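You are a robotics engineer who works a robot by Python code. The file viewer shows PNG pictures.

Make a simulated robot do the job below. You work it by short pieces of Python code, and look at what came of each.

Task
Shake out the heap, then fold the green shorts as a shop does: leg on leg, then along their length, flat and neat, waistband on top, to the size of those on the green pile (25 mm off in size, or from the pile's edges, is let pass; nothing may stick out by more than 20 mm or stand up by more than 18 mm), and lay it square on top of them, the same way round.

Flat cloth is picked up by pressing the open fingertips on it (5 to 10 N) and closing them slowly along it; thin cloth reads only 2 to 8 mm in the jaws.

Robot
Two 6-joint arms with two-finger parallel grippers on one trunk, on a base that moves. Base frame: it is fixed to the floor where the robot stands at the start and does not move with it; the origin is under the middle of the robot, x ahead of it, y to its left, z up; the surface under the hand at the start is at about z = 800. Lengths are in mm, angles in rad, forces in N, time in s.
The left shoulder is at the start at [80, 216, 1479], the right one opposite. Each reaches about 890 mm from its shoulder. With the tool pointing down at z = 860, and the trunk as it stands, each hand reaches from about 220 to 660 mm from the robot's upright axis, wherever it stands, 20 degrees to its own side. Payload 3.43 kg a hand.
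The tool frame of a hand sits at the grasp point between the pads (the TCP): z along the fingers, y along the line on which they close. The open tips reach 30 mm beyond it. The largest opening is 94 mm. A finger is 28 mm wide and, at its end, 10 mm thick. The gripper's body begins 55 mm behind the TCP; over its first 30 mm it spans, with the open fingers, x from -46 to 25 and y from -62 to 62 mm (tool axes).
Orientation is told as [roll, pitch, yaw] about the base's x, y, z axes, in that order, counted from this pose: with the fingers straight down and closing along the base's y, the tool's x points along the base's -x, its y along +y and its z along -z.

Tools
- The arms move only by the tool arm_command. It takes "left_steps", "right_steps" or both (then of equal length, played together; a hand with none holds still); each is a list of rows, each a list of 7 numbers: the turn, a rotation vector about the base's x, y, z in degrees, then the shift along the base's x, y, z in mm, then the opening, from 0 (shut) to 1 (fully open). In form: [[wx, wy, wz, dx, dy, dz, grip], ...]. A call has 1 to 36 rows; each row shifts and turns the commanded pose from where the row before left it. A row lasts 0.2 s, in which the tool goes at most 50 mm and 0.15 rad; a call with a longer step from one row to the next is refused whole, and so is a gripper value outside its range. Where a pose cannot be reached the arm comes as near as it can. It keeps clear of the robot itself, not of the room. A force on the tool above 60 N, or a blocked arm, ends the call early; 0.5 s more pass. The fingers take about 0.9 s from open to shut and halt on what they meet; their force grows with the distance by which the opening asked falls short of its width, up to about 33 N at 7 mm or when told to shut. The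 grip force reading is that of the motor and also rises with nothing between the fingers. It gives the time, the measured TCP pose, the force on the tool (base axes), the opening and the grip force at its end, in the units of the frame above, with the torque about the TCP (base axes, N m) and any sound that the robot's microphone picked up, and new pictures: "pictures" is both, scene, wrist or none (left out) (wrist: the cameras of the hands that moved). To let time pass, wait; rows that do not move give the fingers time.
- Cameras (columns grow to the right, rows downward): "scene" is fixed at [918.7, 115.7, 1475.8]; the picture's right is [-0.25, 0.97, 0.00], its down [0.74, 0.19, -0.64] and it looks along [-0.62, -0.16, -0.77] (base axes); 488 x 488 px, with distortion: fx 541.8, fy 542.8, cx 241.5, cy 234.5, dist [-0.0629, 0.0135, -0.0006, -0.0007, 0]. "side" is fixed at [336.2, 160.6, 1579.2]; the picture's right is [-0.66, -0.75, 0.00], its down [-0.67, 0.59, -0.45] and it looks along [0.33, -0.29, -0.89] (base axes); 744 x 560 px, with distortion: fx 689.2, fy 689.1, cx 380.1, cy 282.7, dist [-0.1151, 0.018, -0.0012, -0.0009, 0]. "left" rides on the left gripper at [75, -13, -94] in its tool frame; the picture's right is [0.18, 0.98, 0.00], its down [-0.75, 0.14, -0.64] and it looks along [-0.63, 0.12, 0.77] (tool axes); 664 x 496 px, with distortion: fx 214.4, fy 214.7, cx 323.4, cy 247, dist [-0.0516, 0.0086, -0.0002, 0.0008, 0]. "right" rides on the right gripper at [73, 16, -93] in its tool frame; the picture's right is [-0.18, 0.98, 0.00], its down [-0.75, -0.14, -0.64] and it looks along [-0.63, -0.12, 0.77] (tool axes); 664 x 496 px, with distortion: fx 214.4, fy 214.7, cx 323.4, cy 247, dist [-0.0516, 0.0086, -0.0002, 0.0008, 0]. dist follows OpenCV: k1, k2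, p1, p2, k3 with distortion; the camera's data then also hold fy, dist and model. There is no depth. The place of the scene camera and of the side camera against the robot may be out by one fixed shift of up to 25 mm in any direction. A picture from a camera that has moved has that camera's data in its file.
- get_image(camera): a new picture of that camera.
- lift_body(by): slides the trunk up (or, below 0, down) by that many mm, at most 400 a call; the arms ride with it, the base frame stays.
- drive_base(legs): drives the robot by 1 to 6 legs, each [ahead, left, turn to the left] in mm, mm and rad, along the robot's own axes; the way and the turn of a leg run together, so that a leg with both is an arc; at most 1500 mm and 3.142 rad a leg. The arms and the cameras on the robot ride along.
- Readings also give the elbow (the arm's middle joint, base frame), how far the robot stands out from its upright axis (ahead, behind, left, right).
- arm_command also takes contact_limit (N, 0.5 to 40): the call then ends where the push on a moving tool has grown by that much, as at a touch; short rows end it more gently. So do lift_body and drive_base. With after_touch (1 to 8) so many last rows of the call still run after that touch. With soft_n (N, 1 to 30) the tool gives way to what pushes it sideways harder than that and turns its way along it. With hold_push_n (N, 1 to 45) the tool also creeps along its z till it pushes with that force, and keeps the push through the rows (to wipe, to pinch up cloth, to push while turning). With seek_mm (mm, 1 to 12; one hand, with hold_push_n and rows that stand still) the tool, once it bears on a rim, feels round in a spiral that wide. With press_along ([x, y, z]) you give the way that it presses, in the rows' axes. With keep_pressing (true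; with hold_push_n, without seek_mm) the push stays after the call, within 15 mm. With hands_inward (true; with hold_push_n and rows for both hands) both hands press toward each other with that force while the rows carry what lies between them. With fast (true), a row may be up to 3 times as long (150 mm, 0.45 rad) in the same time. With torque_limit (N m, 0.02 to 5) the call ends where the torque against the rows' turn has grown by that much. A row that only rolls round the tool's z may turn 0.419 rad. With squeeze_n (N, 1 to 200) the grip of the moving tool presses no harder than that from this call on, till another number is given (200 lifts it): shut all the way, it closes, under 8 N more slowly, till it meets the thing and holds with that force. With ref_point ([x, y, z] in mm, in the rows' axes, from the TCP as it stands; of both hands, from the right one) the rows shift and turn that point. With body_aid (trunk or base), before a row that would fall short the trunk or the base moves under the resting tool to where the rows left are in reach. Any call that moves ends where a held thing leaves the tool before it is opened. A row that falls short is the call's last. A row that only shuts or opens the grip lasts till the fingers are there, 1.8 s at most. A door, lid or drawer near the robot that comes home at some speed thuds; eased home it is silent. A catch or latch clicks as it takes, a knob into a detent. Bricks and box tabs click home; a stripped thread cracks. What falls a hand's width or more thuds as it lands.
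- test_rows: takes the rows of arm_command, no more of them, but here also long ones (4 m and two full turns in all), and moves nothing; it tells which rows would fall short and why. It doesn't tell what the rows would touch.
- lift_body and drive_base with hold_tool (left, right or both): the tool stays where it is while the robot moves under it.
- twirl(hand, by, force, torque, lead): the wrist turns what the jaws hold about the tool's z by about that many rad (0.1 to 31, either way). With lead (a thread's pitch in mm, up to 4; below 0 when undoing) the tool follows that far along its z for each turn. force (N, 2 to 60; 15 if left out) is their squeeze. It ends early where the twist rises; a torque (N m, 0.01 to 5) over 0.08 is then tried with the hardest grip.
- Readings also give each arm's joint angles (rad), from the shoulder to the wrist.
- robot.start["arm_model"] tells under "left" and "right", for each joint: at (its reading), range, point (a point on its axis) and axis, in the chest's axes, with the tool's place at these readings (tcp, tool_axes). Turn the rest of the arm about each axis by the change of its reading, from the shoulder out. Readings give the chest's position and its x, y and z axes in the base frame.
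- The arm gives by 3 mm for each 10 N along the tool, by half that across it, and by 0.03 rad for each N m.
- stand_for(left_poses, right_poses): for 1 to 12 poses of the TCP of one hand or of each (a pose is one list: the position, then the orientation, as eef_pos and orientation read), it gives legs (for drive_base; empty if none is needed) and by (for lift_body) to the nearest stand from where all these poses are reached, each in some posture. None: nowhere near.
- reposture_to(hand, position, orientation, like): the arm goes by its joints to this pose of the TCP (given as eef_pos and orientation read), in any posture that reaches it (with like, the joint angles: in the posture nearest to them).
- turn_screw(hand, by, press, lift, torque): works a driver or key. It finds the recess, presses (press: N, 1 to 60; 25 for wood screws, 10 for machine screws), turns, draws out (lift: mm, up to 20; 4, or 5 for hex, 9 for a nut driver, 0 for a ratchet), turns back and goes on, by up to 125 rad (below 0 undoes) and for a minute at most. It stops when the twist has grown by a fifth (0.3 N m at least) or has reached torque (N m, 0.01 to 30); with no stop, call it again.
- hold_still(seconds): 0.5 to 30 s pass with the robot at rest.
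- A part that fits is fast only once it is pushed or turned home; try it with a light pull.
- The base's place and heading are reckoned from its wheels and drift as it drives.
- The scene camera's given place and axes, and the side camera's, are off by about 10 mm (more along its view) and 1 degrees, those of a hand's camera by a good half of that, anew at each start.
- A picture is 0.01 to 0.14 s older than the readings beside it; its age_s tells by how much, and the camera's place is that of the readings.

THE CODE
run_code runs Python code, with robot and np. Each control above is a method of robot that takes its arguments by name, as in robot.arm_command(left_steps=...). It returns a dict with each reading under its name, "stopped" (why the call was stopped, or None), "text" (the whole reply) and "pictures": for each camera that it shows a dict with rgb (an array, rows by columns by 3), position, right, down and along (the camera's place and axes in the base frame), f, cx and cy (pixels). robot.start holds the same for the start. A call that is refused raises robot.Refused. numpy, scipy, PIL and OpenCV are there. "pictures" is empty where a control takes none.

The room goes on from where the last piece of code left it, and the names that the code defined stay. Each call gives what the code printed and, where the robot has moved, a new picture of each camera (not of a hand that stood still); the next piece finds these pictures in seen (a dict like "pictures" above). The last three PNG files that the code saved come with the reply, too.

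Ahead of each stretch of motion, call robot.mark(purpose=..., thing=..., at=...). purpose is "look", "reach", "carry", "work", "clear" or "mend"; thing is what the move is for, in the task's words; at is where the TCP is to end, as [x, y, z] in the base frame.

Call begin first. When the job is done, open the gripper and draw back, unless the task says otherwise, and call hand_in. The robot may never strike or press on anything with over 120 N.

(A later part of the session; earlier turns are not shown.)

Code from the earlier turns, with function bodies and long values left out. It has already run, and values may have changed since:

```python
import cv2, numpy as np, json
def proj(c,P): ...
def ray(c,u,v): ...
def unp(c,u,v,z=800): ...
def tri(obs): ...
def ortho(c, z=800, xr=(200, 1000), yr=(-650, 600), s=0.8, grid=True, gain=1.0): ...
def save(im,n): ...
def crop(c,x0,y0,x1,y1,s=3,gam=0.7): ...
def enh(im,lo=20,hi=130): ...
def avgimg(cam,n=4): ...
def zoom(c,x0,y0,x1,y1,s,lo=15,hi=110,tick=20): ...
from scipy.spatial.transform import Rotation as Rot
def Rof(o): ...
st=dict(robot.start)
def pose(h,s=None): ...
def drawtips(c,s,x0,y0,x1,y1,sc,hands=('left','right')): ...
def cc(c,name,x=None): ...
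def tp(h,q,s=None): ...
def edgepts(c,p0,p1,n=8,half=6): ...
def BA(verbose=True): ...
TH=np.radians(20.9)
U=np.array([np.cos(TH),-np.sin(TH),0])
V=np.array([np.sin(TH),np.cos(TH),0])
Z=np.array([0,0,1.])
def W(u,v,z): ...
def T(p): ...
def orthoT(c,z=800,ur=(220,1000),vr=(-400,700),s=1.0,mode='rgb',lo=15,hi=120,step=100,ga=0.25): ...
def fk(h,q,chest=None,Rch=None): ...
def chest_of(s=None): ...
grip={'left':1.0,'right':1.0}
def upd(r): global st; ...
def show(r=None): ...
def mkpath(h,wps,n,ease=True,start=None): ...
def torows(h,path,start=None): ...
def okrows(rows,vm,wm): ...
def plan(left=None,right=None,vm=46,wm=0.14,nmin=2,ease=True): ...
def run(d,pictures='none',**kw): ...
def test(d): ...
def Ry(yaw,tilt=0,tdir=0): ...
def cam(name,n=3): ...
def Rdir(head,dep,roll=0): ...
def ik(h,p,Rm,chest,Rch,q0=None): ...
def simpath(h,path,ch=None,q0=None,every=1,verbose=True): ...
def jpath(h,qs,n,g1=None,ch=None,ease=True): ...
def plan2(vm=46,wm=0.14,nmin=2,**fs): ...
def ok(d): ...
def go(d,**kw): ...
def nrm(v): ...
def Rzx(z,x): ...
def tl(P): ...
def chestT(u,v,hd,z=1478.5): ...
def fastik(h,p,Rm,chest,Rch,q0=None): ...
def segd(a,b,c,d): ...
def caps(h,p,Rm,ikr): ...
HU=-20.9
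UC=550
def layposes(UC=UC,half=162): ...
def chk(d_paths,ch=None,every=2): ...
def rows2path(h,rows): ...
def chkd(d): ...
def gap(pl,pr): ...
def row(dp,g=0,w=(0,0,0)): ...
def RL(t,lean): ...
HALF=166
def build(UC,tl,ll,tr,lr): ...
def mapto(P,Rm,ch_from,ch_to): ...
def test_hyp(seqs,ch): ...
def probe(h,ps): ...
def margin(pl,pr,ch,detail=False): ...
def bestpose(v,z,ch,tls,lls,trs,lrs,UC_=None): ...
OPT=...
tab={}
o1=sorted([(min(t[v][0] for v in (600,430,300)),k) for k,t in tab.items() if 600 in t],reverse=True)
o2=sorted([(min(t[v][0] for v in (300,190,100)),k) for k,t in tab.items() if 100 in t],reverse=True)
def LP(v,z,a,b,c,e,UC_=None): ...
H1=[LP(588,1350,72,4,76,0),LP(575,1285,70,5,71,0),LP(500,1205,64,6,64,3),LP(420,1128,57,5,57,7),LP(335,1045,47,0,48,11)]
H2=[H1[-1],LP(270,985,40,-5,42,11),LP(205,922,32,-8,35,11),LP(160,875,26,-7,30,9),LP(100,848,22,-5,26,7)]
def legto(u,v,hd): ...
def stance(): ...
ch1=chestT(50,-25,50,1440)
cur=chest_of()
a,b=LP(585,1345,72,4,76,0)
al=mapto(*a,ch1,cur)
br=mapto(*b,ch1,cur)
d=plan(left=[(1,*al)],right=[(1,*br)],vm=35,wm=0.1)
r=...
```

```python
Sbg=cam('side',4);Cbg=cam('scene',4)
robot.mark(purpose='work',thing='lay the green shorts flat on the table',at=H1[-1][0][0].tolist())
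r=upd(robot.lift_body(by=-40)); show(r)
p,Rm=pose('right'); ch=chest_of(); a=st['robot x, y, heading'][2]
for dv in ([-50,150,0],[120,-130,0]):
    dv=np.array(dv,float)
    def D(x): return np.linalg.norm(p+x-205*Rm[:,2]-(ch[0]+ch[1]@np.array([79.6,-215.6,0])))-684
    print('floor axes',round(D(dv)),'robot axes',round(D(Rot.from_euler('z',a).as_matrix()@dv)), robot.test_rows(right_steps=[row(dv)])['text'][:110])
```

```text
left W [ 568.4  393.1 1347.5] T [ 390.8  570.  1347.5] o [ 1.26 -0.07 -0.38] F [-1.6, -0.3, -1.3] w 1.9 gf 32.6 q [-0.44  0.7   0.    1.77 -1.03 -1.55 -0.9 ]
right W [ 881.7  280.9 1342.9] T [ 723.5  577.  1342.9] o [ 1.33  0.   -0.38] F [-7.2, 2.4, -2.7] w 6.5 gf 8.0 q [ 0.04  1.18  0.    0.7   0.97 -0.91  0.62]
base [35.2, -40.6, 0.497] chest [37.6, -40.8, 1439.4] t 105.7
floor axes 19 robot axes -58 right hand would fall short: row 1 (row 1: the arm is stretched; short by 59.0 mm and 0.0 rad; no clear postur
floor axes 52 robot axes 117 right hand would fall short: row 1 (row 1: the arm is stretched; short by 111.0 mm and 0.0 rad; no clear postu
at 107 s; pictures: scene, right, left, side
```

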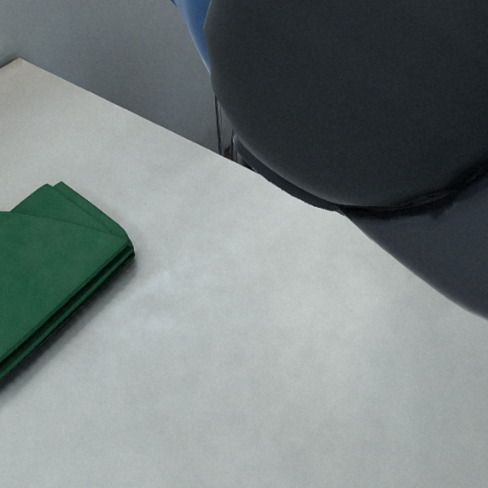

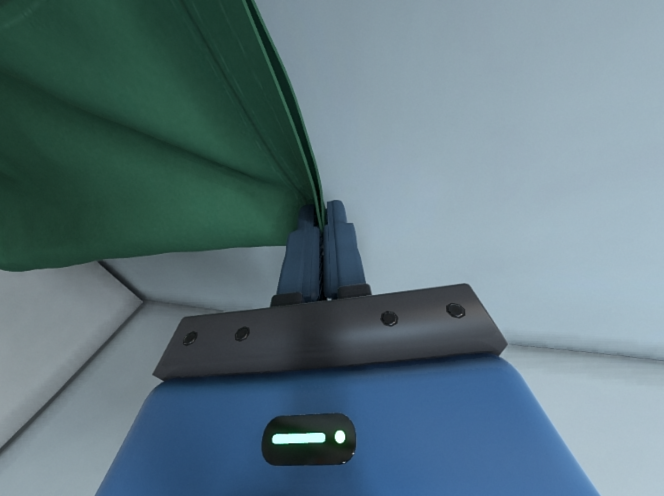

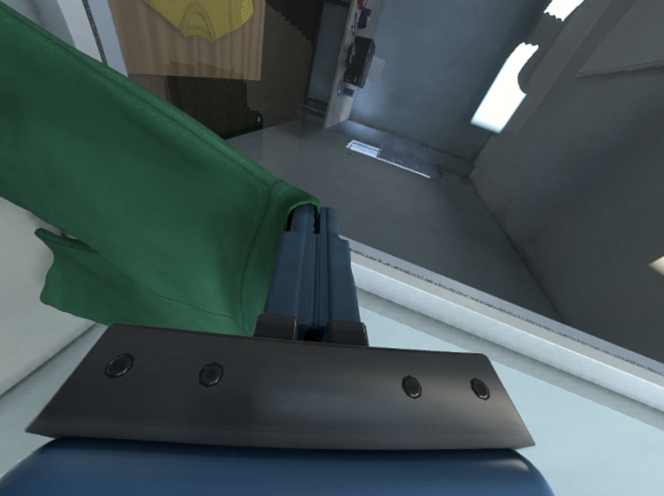

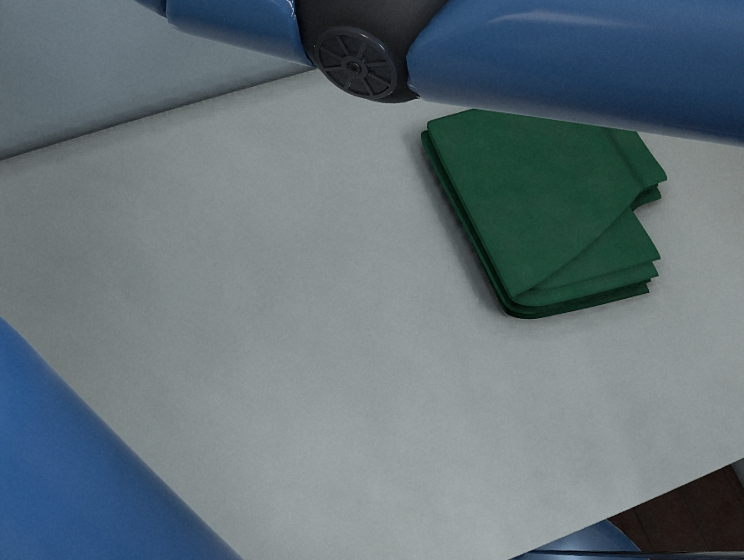

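```python
def wpl(HH,i,start):
    P=np.array([start]+[x[1][0] for x in HH]); L_=np.cumsum(np.linalg.norm(np.diff(P,axis=0),axis=1));L_/=L_[-1]
    return [(float(t),x[i][0],x[i][1]) for t,x in zip(L_,HH)]
HH=[LP(566,1285,70,5,71,0),LP(498,1205,64,6,64,3),LP(420,1128,57,5,57,7),LP(335,1045,47,0,48,11)]
s0=pose('right')[0]
d=plan(left=wpl(HH,0,s0),right=wpl(HH,1,s0),vm=40); chkd(d)
print([round(gap(a_,b_)) for a_,b_ in zip(rows2path('left',d['left']),rows2path('right',d['right']))])
r=go(d)
```

```text
worst (np.float64(9.794798944943011), 12, {'leftj5': 28, 'leftcol0': 10})
[332, 332, 332, 332, 332, 332, 332, 332, 332, 332, 332, 332, 332]
13 rows: every row is in reach
left W [ 475.   168.6 1053. ] T [ 383.6  327.  1053. ] o [ 0.82 -0.   -0.36] F [-0.8, 0.4, 1.2] w 1.9 gf 33.4 q [-0.86  0.29  0.    1.68 -0.86 -1.84 -0.3 ]
right W [ 788.4   58.1 1044.9] T [ 715.8  335.5 1044.9] o [ 0.83 -0.2  -0.36] F [-4.6, 0.5, -1.4] w 6.5 gf 8.2 q [ 0.26  0.47  0.    1.37  0.61 -1.23  0.48]
base [35.1, -40.6, 0.497] chest [37.8, -40.6, 1439.3] t 110.6
at 111 s; pictures: scene, right, left, side
```

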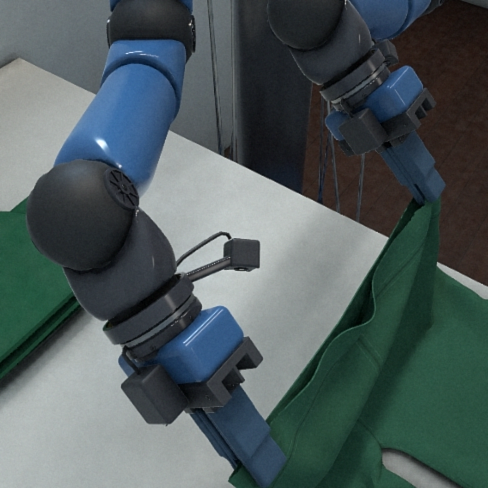

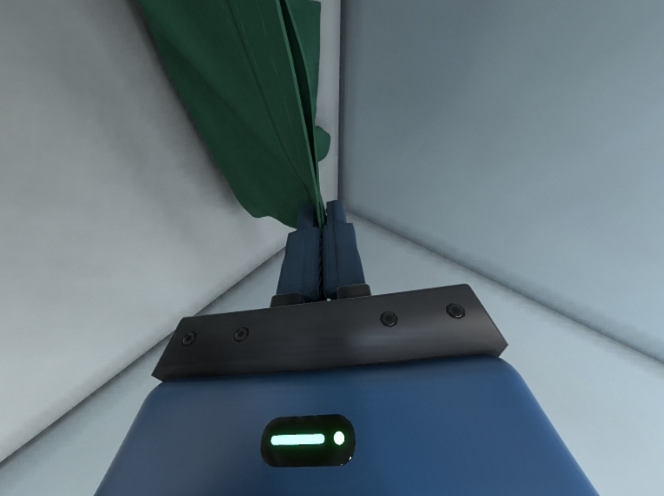

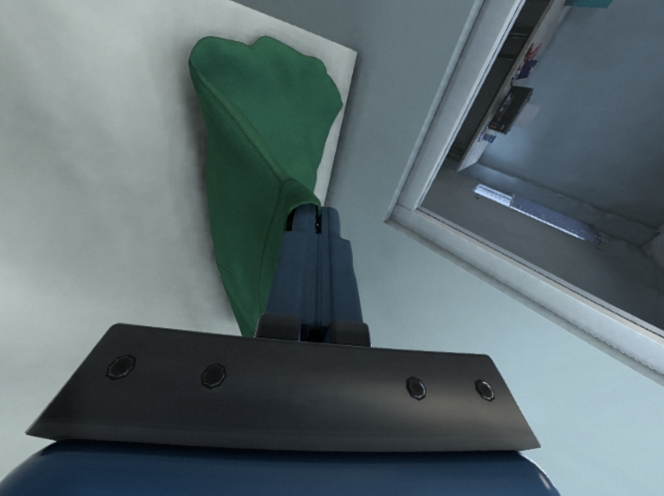

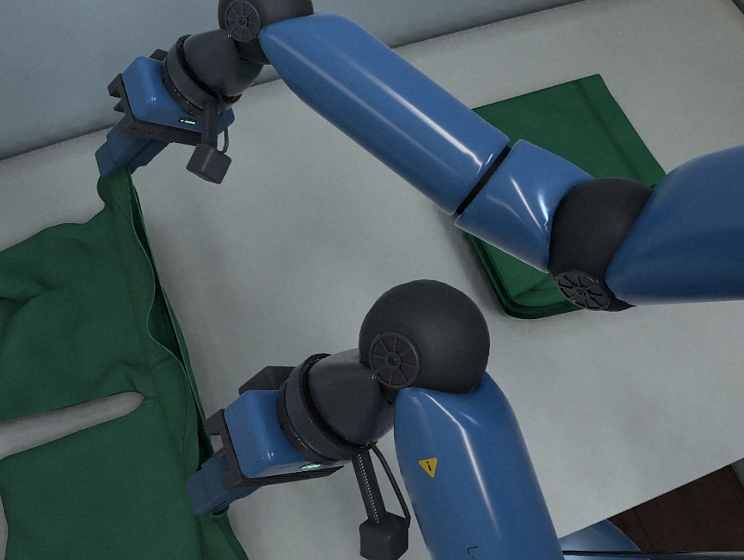

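```python
S14=cam('side',2);L14=cam('left',2);C14=cam('scene',2);st14=dict(st)
save(orthoT(S14,803,(220,1000),(-50,700),1.1),'a.png');save(orthoT(L14,803,(220,1000),(-50,700),1.1),'b.png')
lg=legto(48,-185,stance()[1]);print(lg)
r=upd(robot.drive_base(legs=[lg],hold_tool='both')); show(r); print(stance(),gap(pose('left'),pose('right')))
```

```text
[-123.03146867127897, -103.17321619130395, 8.476051141076413e-05]
left W [ 476.5  172.2 1052.9] T [ 383.7  330.9 1052.9] o [ 0.82 -0.   -0.36] F [-1.1, -2.0, 0.2] w 1.9 gf 32.5 q [-0.52  0.37  0.    1.57 -0.76 -1.58 -0.49]
right W [ 790.7   63.1 1044.6] T [ 716.2  341.  1044.6] o [ 0.83 -0.19 -0.36] F [-7.1, 1.2, 0.0] w 6.5 gf 8.5 q [ 0.05  0.88  0.    0.62  0.6  -0.84  0.47]
base [-19.7, -188.3, 0.497] chest [-17.8, -187.9, 1439.3] t 114.9
(array([  50.4, -181.9, 1439.3]), np.float64(49.55)) 332.4768981843103
at 115 s; pictures: scene, right, left, side, a.png, b.png
```

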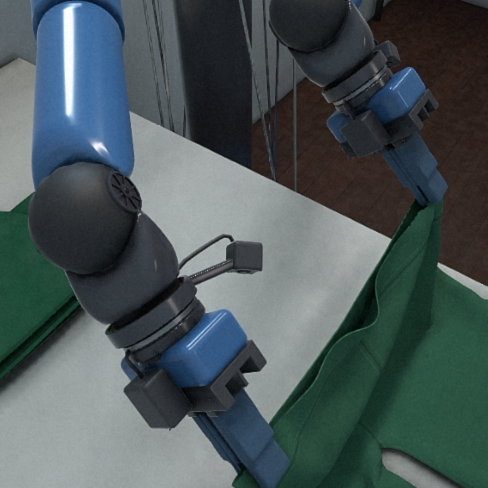

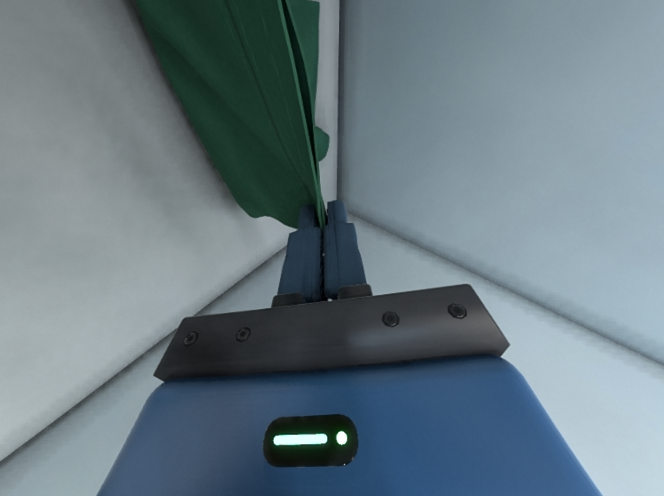

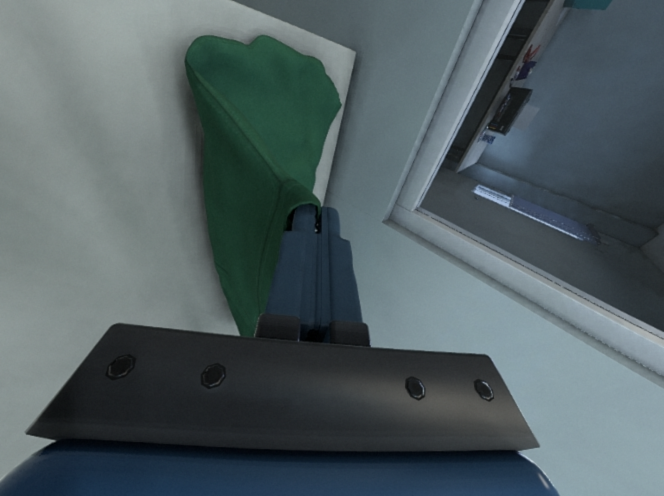

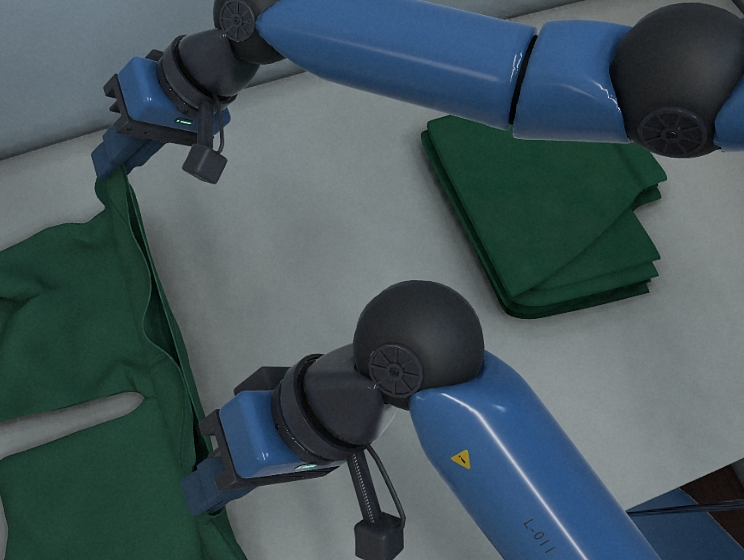

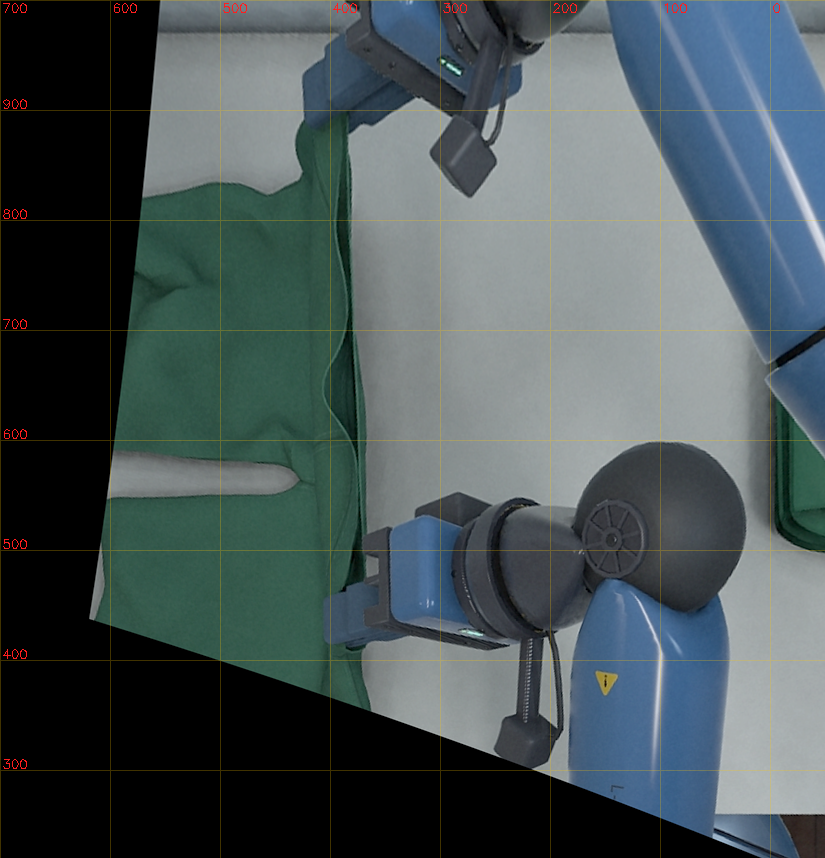

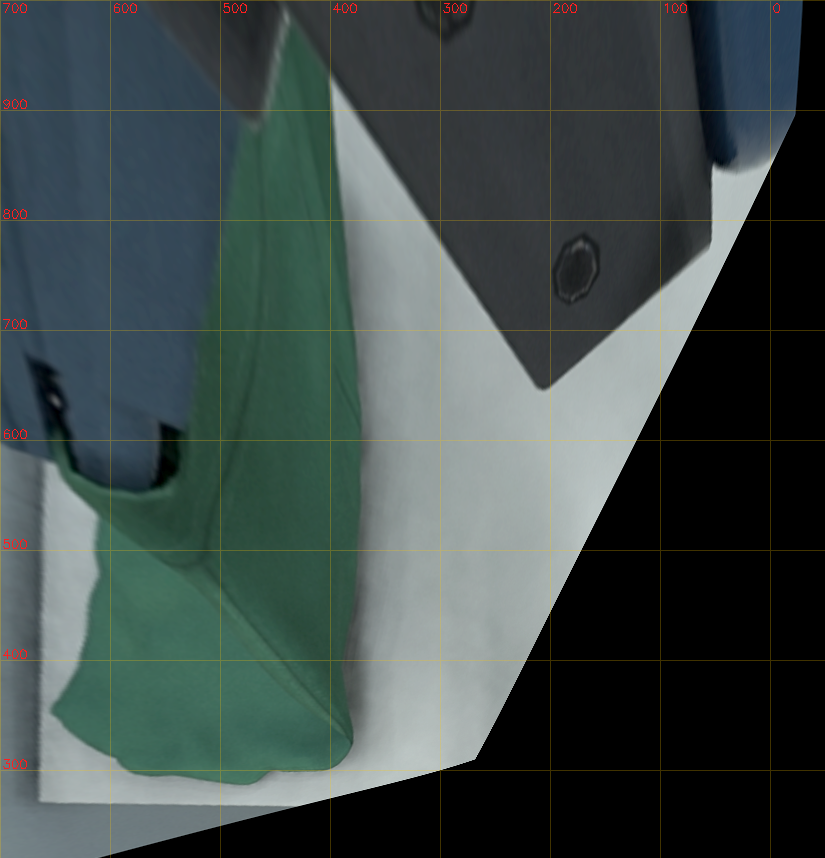

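```python
HH=[LP(265,982,40,-5,42,11),LP(195,915,32,-8,35,11),LP(140,870,26,-7,31,10),LP(70,846,22,-6,28,8)]
s0=pose('right')[0]
robot.mark(purpose='work',thing='lay the green shorts flat on the table',at=HH[-1][0][0].tolist())
d=plan(left=wpl(HH,0,s0),right=wpl(HH,1,s0),vm=36); chkd(d)
r=go(d)
S15=cam('side',3);L15=cam('left',2);C15=cam('scene',3);R15=cam('right',2)
save(orthoT(S15,803,(220,1000),(-50,700),1.1),'a.png');save(orthoT(C15,803,(220,1000),(-50,700),1.1),'b.png')
```

```text
worst (np.float64(1.9384293074720347), 12, {'leftcol0': 2})
13 rows: every row is in reach
left W [382.6 -77.4 858.4] T [385.   64.2 858.4] o [ 0.39  0.11 -0.36] F [0.5, -0.2, 0.0] w 1.9 gf 32.9 q [-0.93  0.34  0.    1.15 -0.38 -1.62  0.05]
right W [ 694.  -190.5  846.4] T [716.3  69.6 846.4] o [ 0.49 -0.14 -0.36] F [-5.6, -0.3, -0.3] w 6.2 gf 7.3 q [ 0.36  0.42  0.    0.95  0.42 -1.05  0.31]
base [-19.7, -188.3, 0.495] chest [-18.6, -189.0, 1439.3] t 118.8
at 119 s; pictures: scene, right, left, side, a.png, b.png
```

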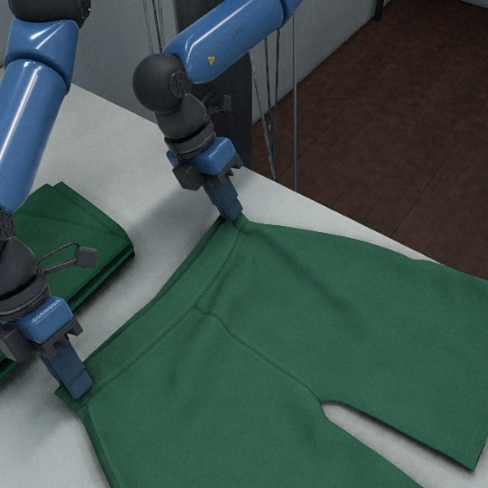

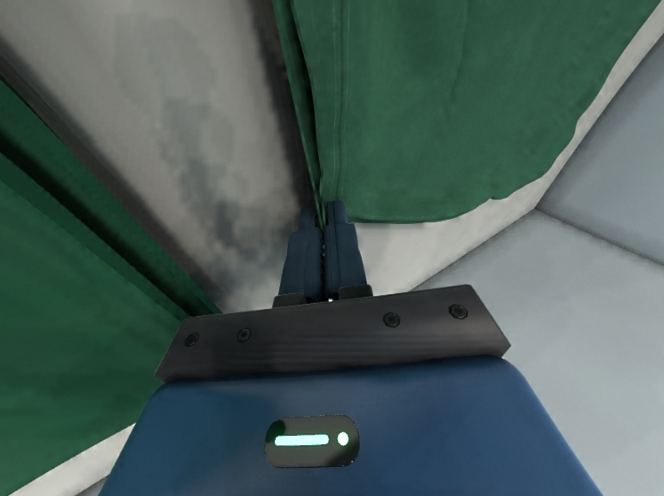

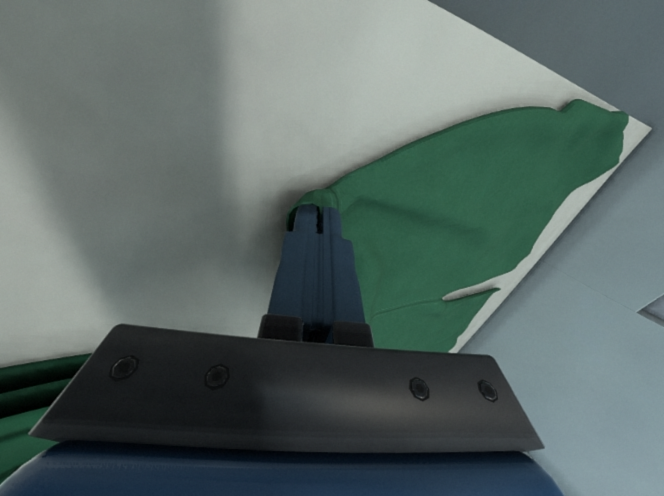

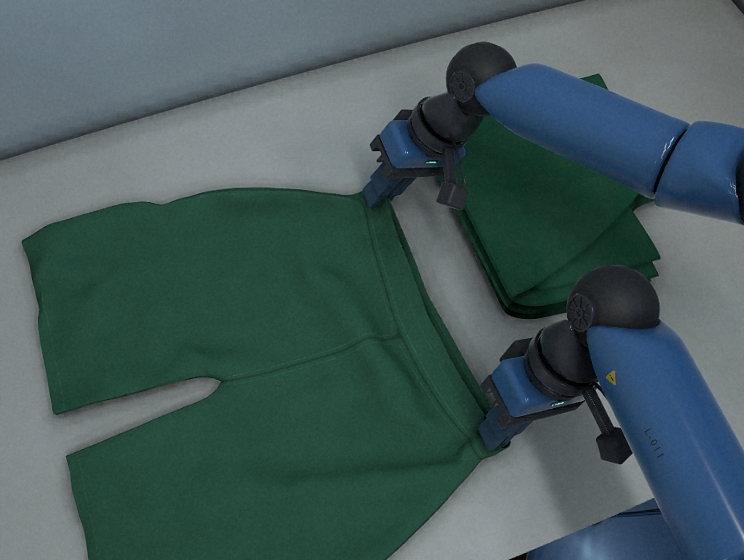

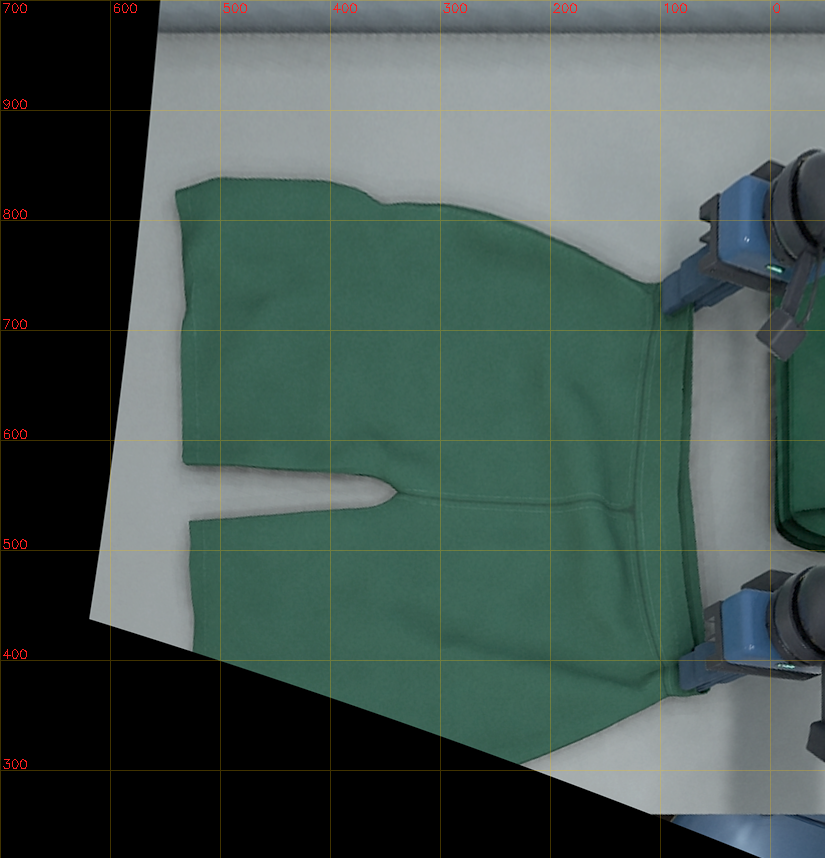

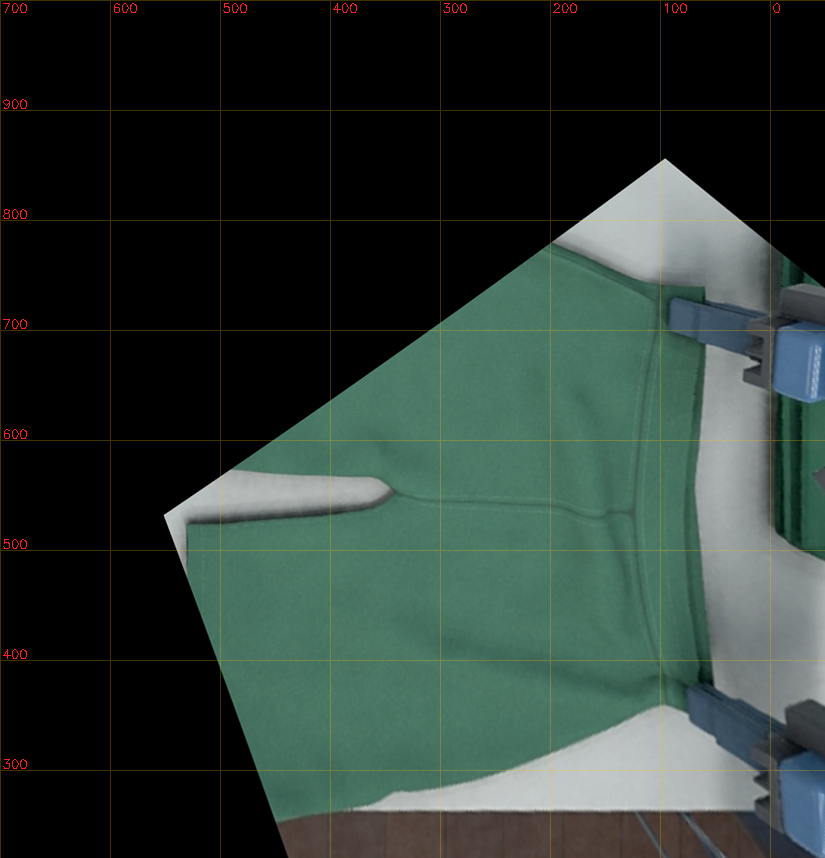

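```python
def RT(yaw,tv=0,tu=0):
    """table yaw (0: camera side toward the robot), fingers leaned toward +v by tv and toward +u by tu"""
    return Rot.from_rotvec(-V*np.radians(tu)).as_matrix()@Rot.from_rotvec(U*np.radians(tv)).as_matrix()@Ry(HU+yaw)
print(T(RT(0,28,8)[:,2]),T(pose('right')[1][:,2]),T(RT(90)[:,0]),T(RT(-90)[:,0]))
CL=552
def foldposes(phi,si=240,sw=164,vh=510,vw=70,endyaw=150):
    f=phi/180; ph=np.radians(phi)
    Rl=RT(-90,0,40*min(1,f*1.2)); tip=W(CL+si*np.cos(ph),vh,803+0.96*si*np.sin(ph)+14*f)
    Rr=RT(endyaw*f,28+30*np.sin(ph),8*(1-f)+14*np.sin(ph))
    tipr=W(CL+sw*np.cos(ph),vw+14,820+0.86*sw*np.sin(ph)+4*f)
    return (tip-30*Rl[:,2],Rl),(tipr-30*Rr[:,2],Rr)
for stn,back in [((70,300,-14,1290),200),((70,270,-14,1270),200),((70,300,-14,1290),150),((70,300,-14,1290),250)]:
    print(stn,back)
    for phi in (0,20,45,70,110,135,160,180):
        ch=chestT(stn[0]-(back if phi>90 else 0),*stn[1:]); a,b=foldposes(phi)
        k=fastik('right',*b,*ch)
        print('  ',phi,margin(a,b,ch,True)[1],None if k is None else k[0].round(2))
```

```text
[ 0.12  0.47 -0.87] [ 0.12  0.47 -0.87] [-0. -1.  0.] [0. 1. 0.]
(70, 300, -14, 1290) 200
   0 {'leftj5': 66, 'leftwall': 51, 'rightj5': 90} [-0.08  0.78  0.    0.8   0.5  -1.53 -0.21]
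   20 {'leftj5': 19, 'leftwall': 51} [-0.02  0.73  0.    0.98  0.7  -1.65 -0.51]
   45 {'leftj5': -32} [ 0.06  0.62  0.    1.23  0.92 -1.8  -0.84]
   70 {'leftj5': -76} [ 0.12  0.48  0.    1.5   1.1  -1.92 -1.11]
   110 {'leftj5': -32} [ 0.07  0.75  0.    1.03  1.03 -1.79 -1.83]
   135 {'leftj3': 0, 'lefttab': 24, 'rightj5': 19} [ 0.07  0.56  0.    1.35  0.93 -1.89 -2.05]
   160 {'leftj3': 2, 'leftcol0': -15, 'rightj5': 10} [ 0.02  0.45  0.    1.47  0.72 -1.93 -2.37]
   180 {'leftcol0': -20, 'rightj5': 14} [-0.05  0.44  0.    1.42  0.51 -1.91 -2.65]
(70, 270, -14, 1270) 200
   0 {'leftj5': 55, 'leftwall': 51, 'rightj5': 80} [-0.13  0.76  0.    0.91  0.5  -1.58 -0.12]
   20 {'leftj5': 10} [-0.07  0.71  0.    1.07  0.7  -1.68 -0.42]
   45 {'leftj5': -41} [ 0.01  0.61  0.    1.32  0.93 -1.8  -0.75]
   70 {'leftj5': -87} [ 0.07  0.47  0.    1.58  1.1  -1.9  -1.02]
   110 {'leftj5': -43} [ 0.02  0.73  0.    1.13  1.04 -1.79 -1.73]
   135 {'leftj3': -3, 'lefttab': 8, 'rightj5': 18} [ 0.02  0.55  0.    1.43  0.94 -1.89 -1.96]
   160 {'leftj3': -5, 'leftcol0': -25, 'rightj5': 7} [-0.03  0.45  0.    1.54  0.73 -1.95 -2.28]
   180 {'leftcol0': -46} [-0.11  0.44  0.    1.49  0.52 -1.94 -2.57]
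(70, 300, -14, 1290) 150
   0 {'leftj5': 66, 'leftwall': 51, 'rightj5': 90} [-0.08  0.78  0.    0.8   0.5  -1.53 -0.21]
   20 {'leftj5': 19, 'leftwall': 51} [-0.02  0.73  0.    0.98  0.7  -1.65 -0.51]
   45 {'leftj5': -32} [ 0.06  0.62  0.    1.23  0.92 -1.8  -0.84]
   70 {'leftj5': -76} [ 0.12  0.48  0.    1.5   1.1  -1.92 -1.11]
   110 {'leftj5': -48} [ 0.1   0.59  0.    1.31  1.07 -1.88 -1.73]
   135 {'leftj3': -28, 'rightj5': 4} [ 0.1   0.43  0.    1.57  0.96 -1.96 -2.  ]
   160 {'leftj3': -16, 'leftcol0': -26, 'rightj5': -4} [ 0.05  0.32  0.    1.67  0.74 -2.   -2.34]
   180 {'leftcol0': -29, 'rightj5': -1} [-0.03  0.3   0.    1.63  0.52 -1.99 -2.63]
(70, 300, -14, 1290) 250
   0 {'leftj5': 66, 'leftwall': 51, 'rightj5': 90} [-0.08  0.78  0.    0.8   0.5  -1.53 -0.21]
   20 {'leftj5': 19, 'leftwall': 51} [-0.02  0.73  0.    0.98  0.7  -1.65 -0.51]
   45 {'leftj5': -32} [ 0.06  0.62  0.    1.23  0.92 -1.8  -0.84]
   70 {'leftj5': -76} [ 0.12  0.48  0.    1.5   1.1  -1.92 -1.11]
   110 {'leftj5': -14} [ 0.04  0.99  0.    0.56  1.   -1.65 -2.01]
   135 {'leftj5': 22, 'lefttab': 31, 'leftwall': 51, 'rightj5': 38} [ 0.04  0.71  0.    1.08  0.9  -1.79 -2.14]
   160 {'leftj3': 25, 'lefttab': 28, 'leftcol0': 5, 'rightj5': 28} [-0.    0.6   0.    1.23  0.7  -1.84 -2.42]
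   180 {'leftcol0': -11} [-0.07  0.59  0.    1.16  0.5  -1.82 -2.69]
at 119 s; pictures: none, as the robot has not moved
```

```python
def foldposes(phi,si=240,sw=164,vh=510,vw=70,endyaw=155):
    f=phi/180; ph=np.radians(phi)
    tl_=np.interp(phi,[0,20,45,70,110,135,160,180],[0,14,42,60,52,42,37,34])
    Rl=RT(-90,0,tl_); tip=W(CL+si*np.cos(ph),vh,803+0.96*si*np.sin(ph)+16*f)
    Rr=RT(endyaw*f,28+26*np.sin(ph),8+20*np.sin(ph))
    tipr=W(CL+sw*np.cos(ph),vw+14,820+0.86*sw*np.sin(ph)+4*f)
    return (tip-30*Rl[:,2],Rl),(tipr-30*Rr[:,2],Rr)
for s1,s2 in [((70,300,-12,1300),(-150,290,0,1300)),((70,300,-12,1300),(-130,300,3,1300)),((75,310,-14,1320),(-150,300,-3,1320))]:
    print(s1,s2)
    for phi in (0,20,45,70,110,135,160,180):
        ch=chestT(*(s2 if phi>90 else s1)); a,b=foldposes(phi)
        k=fastik('right',*b,*ch)
        print('  ',phi,margin(a,b,ch,True)[1],None if k is None else k[0].round(2))
```

```text
(70, 300, -12, 1300) (-150, 290, 0, 1300)
   0 {'leftj5': 78, 'leftwall': 51, 'rightj5': 90} [-0.04  0.75  0.    0.82  0.5  -1.53 -0.21]
   20 {'leftj5': 45, 'leftwall': 51, 'rightj5': 70} [ 0.02  0.66  0.    1.08  0.68 -1.63 -0.54]
   45 {'leftj5': 78, 'lefttab': 51, 'leftwall': 51, 'rightj5': 48} [ 0.1   0.53  0.    1.36  0.9  -1.74 -0.92]
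   70 {'leftj3': 6, 'lefttab': 33, 'leftcol0': 34, 'rightj5': 28} [ 0.17  0.39  0.    1.63  1.05 -1.84 -1.26]
   110 {'leftj3': 68, 'lefttab': 53, 'leftwall': 51, 'rightj5': 44} [ 0.34  0.55  0.    1.37  1.02 -1.76 -1.93]
   135 {'leftj3': 36, 'lefttab': 37, 'leftwall': 51, 'leftcol0': 63, 'rightj5': 29} [ 0.35  0.38  0.    1.61  0.92 -1.84 -2.21]
   160 {'leftj3': 39, 'lefttab': 34, 'leftwall': 51, 'leftcol0': 28, 'rightj5': 23, 'righttab': 58} [ 0.3   0.27  0.    1.7   0.72 -1.87 -2.53]
   180 {'lefttab': 38, 'leftwall': 51, 'leftcol0': 22, 'rightj5': 26, 'righttab': 57} [ 0.23  0.26  0.    1.65  0.53 -1.85 -2.81]
(70, 300, -12, 1300) (-130, 300, 3, 1300)
   0 {'leftj5': 78, 'leftwall': 51, 'rightj5': 90} [-0.04  0.75  0.    0.82  0.5  -1.53 -0.21]
   20 {'leftj5': 45, 'leftwall': 51, 'rightj5': 70} [ 0.02  0.66  0.    1.08  0.68 -1.63 -0.54]
   45 {'leftj5': 78, 'lefttab': 51, 'leftwall': 51, 'rightj5': 48} [ 0.1   0.53  0.    1.36  0.9  -1.74 -0.92]
   70 {'leftj3': 6, 'lefttab': 33, 'leftcol0': 34, 'rightj5': 28} [ 0.17  0.39  0.    1.63  1.05 -1.84 -1.26]
   110 {'leftj3': 63, 'lefttab': 51, 'leftwall': 51, 'rightj5': 32} [ 0.44  0.48  0.    1.48  1.04 -1.82 -1.91]
   135 {'leftj3': 31, 'lefttab': 36, 'leftwall': 51, 'leftcol0': 54, 'rightj5': 18} [ 0.45  0.32  0.    1.71  0.94 -1.89 -2.21]
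   160 {'leftj3': 35, 'lefttab': 35, 'leftwall': 51, 'leftcol0': 30, 'rightj5': 12, 'righttab': 50} [ 0.41  0.21  0.    1.8   0.74 -1.92 -2.56]
   180 {'lefttab': 40, 'leftwall': 51, 'leftcol0': 29, 'rightj5': 17, 'righttab': 48} [ 0.33  0.19  0.    1.75  0.54 -1.9  -2.84]
(75, 310, -14, 1320) (-150, 300, -3, 1320)
   0 {'leftj5': 83, 'leftwall': 51, 'rightelb': 87} [-0.06  0.79  0.    0.68  0.51 -1.45 -0.27]
   20 {'leftj5': 51, 'leftwall': 51, 'rightj5': 80} [-0.    0.67  0.    0.98  0.68 -1.58 -0.6 ]
   45 {'leftj3': 85, 'lefttab': 65, 'leftwall': 51, 'rightj5': 54} [ 0.08  0.54  0.    1.29  0.89 -1.71 -0.98]
   70 {'leftj3': 8, 'leftcol0': 18, 'rightj5': 32} [ 0.15  0.39  0.    1.56  1.04 -1.82 -1.33]
   110 {'leftj3': 66, 'lefttab': 66, 'leftwall': 51, 'leftcol0': 90, 'rightj5': 53} [ 0.29  0.57  0.    1.26  1.01 -1.72 -2.  ]
   135 {'leftj3': 36, 'lefttab': 54, 'leftwall': 51, 'leftcol0': 51, 'rightj5': 38} [ 0.3   0.4   0.    1.52  0.91 -1.79 -2.27]
   160 {'leftj3': 43, 'lefttab': 56, 'leftwall': 51, 'leftcol0': 22, 'rightj5': 33} [ 0.26  0.29  0.    1.61  0.71 -1.81 -2.59]
   180 {'leftwall': 51, 'leftcol0': 19, 'rightj6': 25} [ 0.19  0.28  0.    1.55  0.52 -1.79 -2.85]
at 119 s; pictures: none, as the robot has not moved
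```

```python
p,Rm=pose('left'); ch=chest_of()
trav=ch[0]*[1,1,0]+ch[1]@np.array([520,220,0.])+[0,0,1090]; Rtr=ch[1]@Ry(-70,36,0)
robot.mark(purpose='clear',thing='near waist corner of the green shorts',at=trav.tolist())
rows=[row(-6*Z-3*V),row(-6*Z-3*V),row(0*Z,0.2),row(0*Z,0.2),row(-12*Rm[:,2],0.2),row(-22*Rm[:,2],0.2),row(-30*Rm[:,2],0.25)]
p1=p+np.sum(np.array(rows)[:,3:6],0); grip_bak=grip['left']; grip['left']=0.25
for n in range(5,25):
    rest=torows('left',mkpath('left',[(1,trav,Rtr,0.5)],n,start=(p1,Rm)),start=(p1,Rm))
    if okrows(rest,46,0.14): break
grip['left']=grip_bak
d={'left':rows+rest}; chkd(d)
r=go(d)
S16=cam('side',3);L16=cam('left',2);C16=cam('scene',3);st16=dict(st)
save(orthoT(S16,803,(220,900),(-20,600),1.5,'enh',10,110),'a.png');save(orthoT(C16,803,(220,900),(-20,600),1.5,'enh',10,140),'b.png');save(orthoT(L16,803,(220,900),(-20,600),1.5,'enh',10,140),'c.png')
```

```text
worst (np.float64(-7.166950844975219), 6, {'leftcol0': -7, 'arms': 26})
19 rows: every row is in reach
left W [ 332.4  254.  1089.3] T [ 219.9  355.9 1089.3] o [ 0.6  -0.21 -0.79] F [-0.9, -1.5, -0.5] w 46.8 gf 0.1 q [ 0.02  0.04  0.    2.23  0.02 -1.64 -1.24]
right W [ 694.4 -190.3  846.6] T [716.6  69.9 846.6] o [ 0.49 -0.14 -0.36] F [-3.0, -1.0, -0.6] w 6.2 gf 7.6 q [ 0.36  0.42  0.    0.95  0.42 -1.05  0.31]
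base [-19.7, -188.3, 0.495] chest [-18.4, -188.6, 1439.3] t 124.3
at 124 s; pictures: scene, left, side, a.png, b.png, c.png
```

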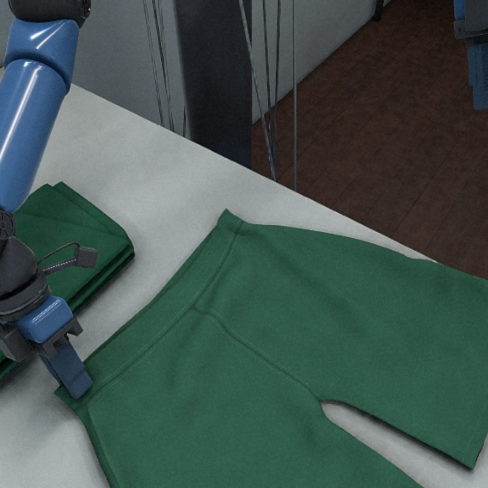

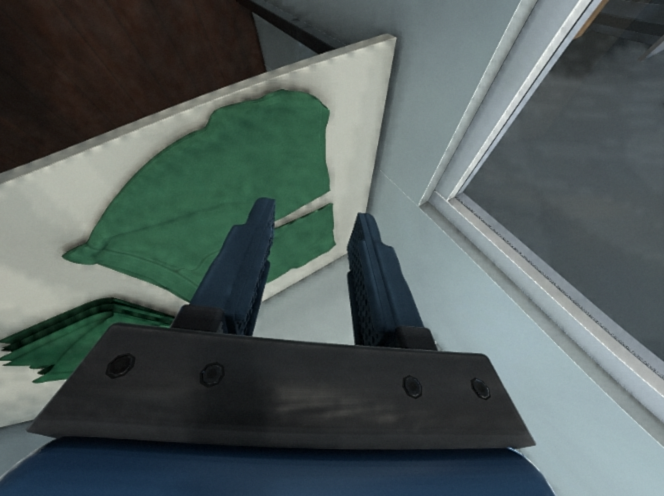

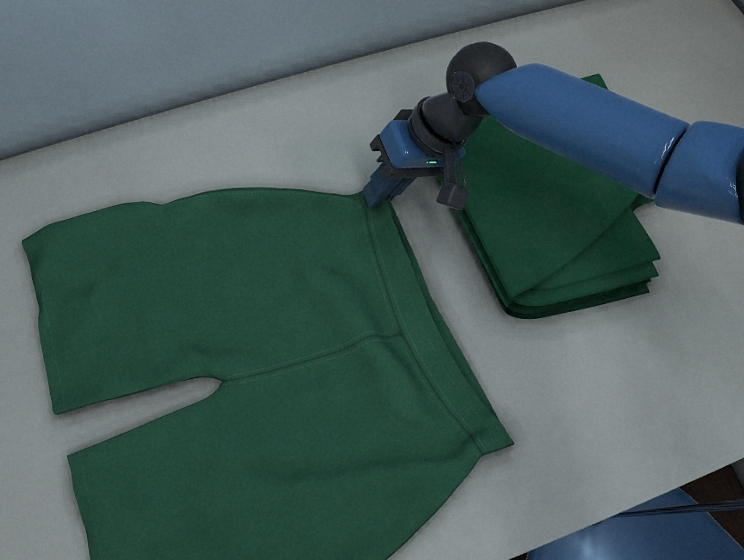

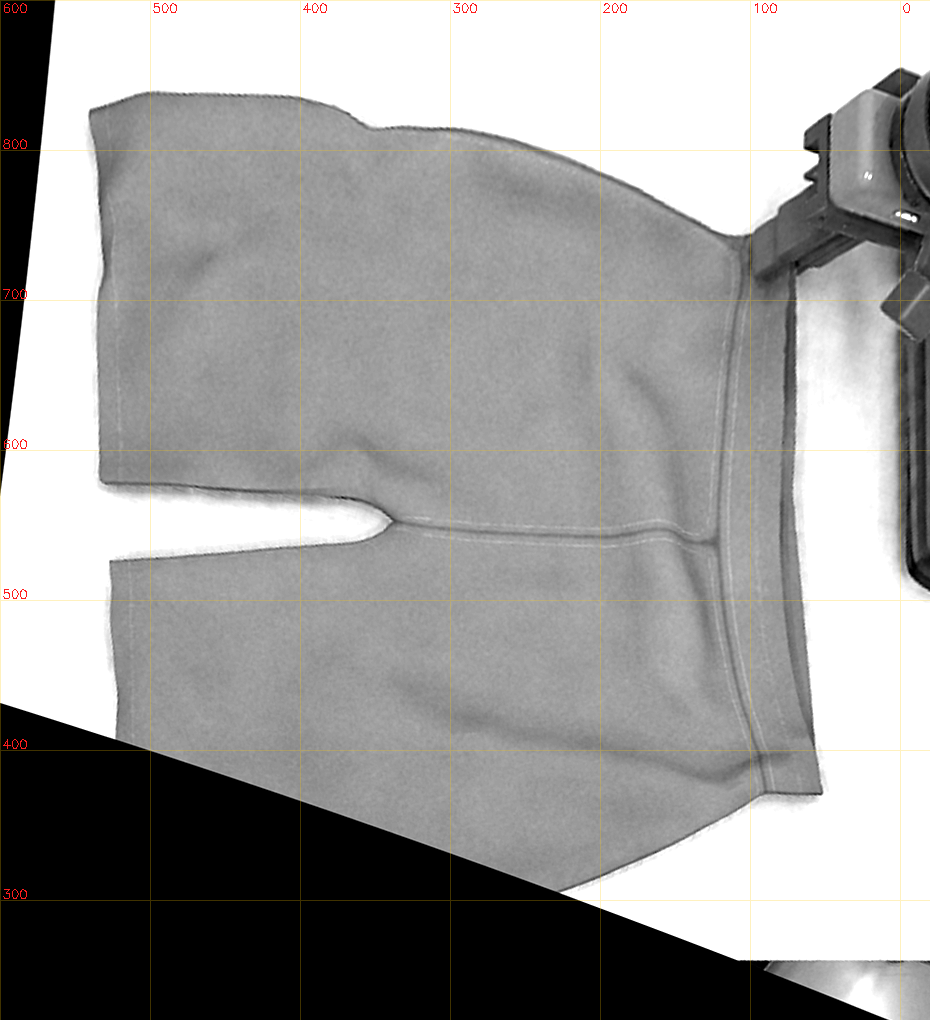

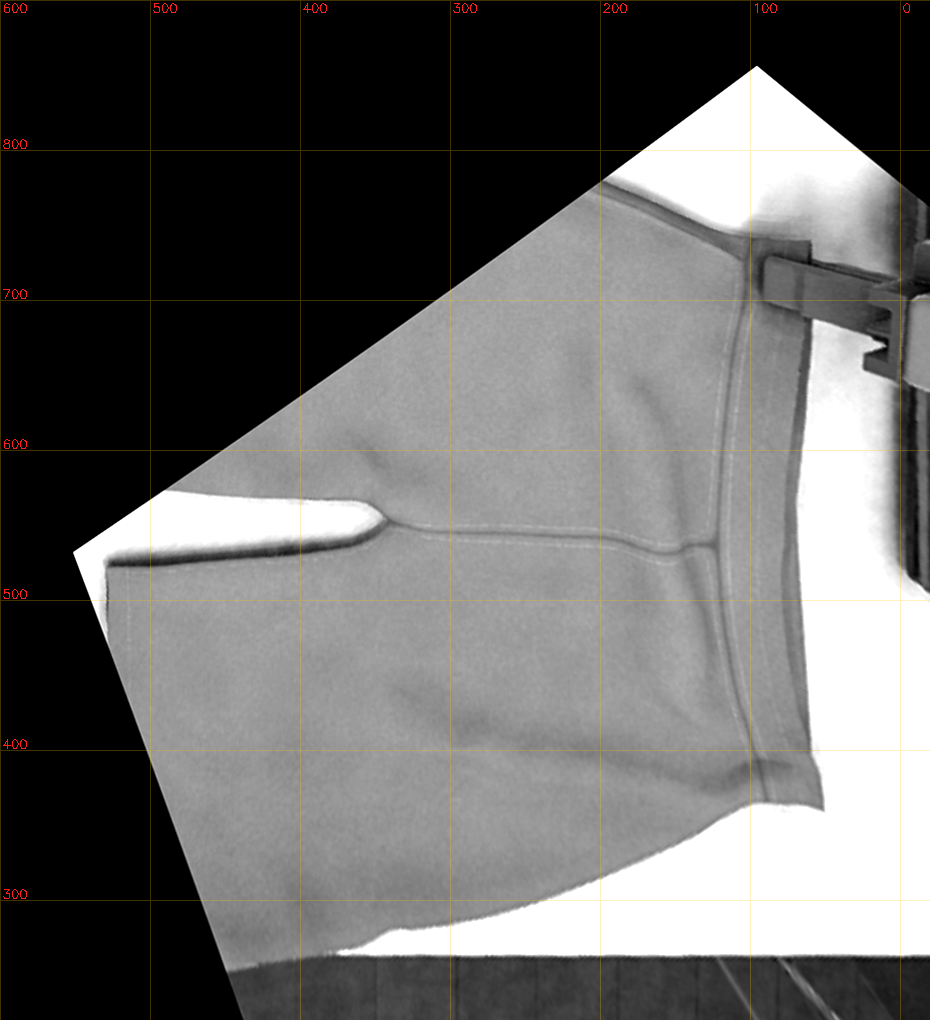

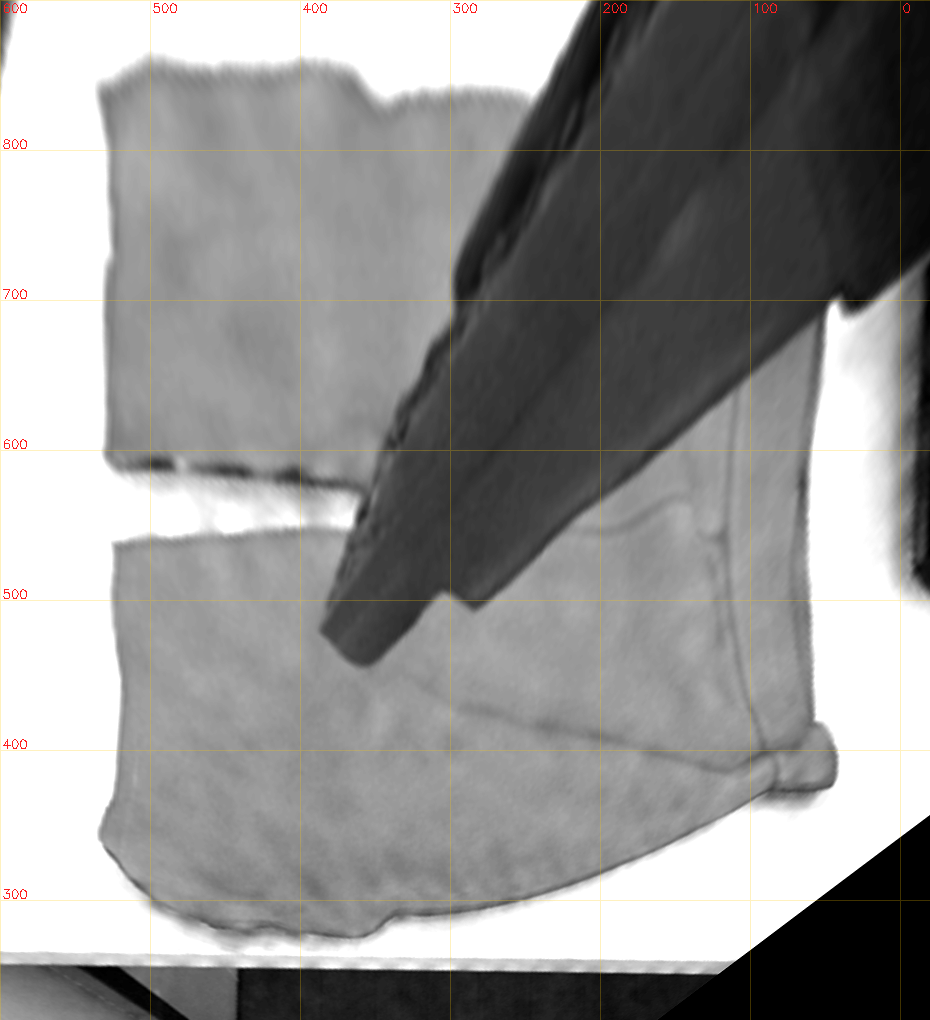

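```python
L16=cam('left',6);S16=cam('side',6)
save(zoom(L16,190,70,350,210,6.5,15,130,10),'a.png');save(zoom(S16,10,170,240,300,5,10,110,10),'b.png');save(zoom(L15,480,80,664,220,5.5,10,110,10),'c.png')
print(T(L16['position']))
```

```text
[ 122.75  345.2  1132.57]
at 124 s; pictures: a.png, b.png, c.png
```

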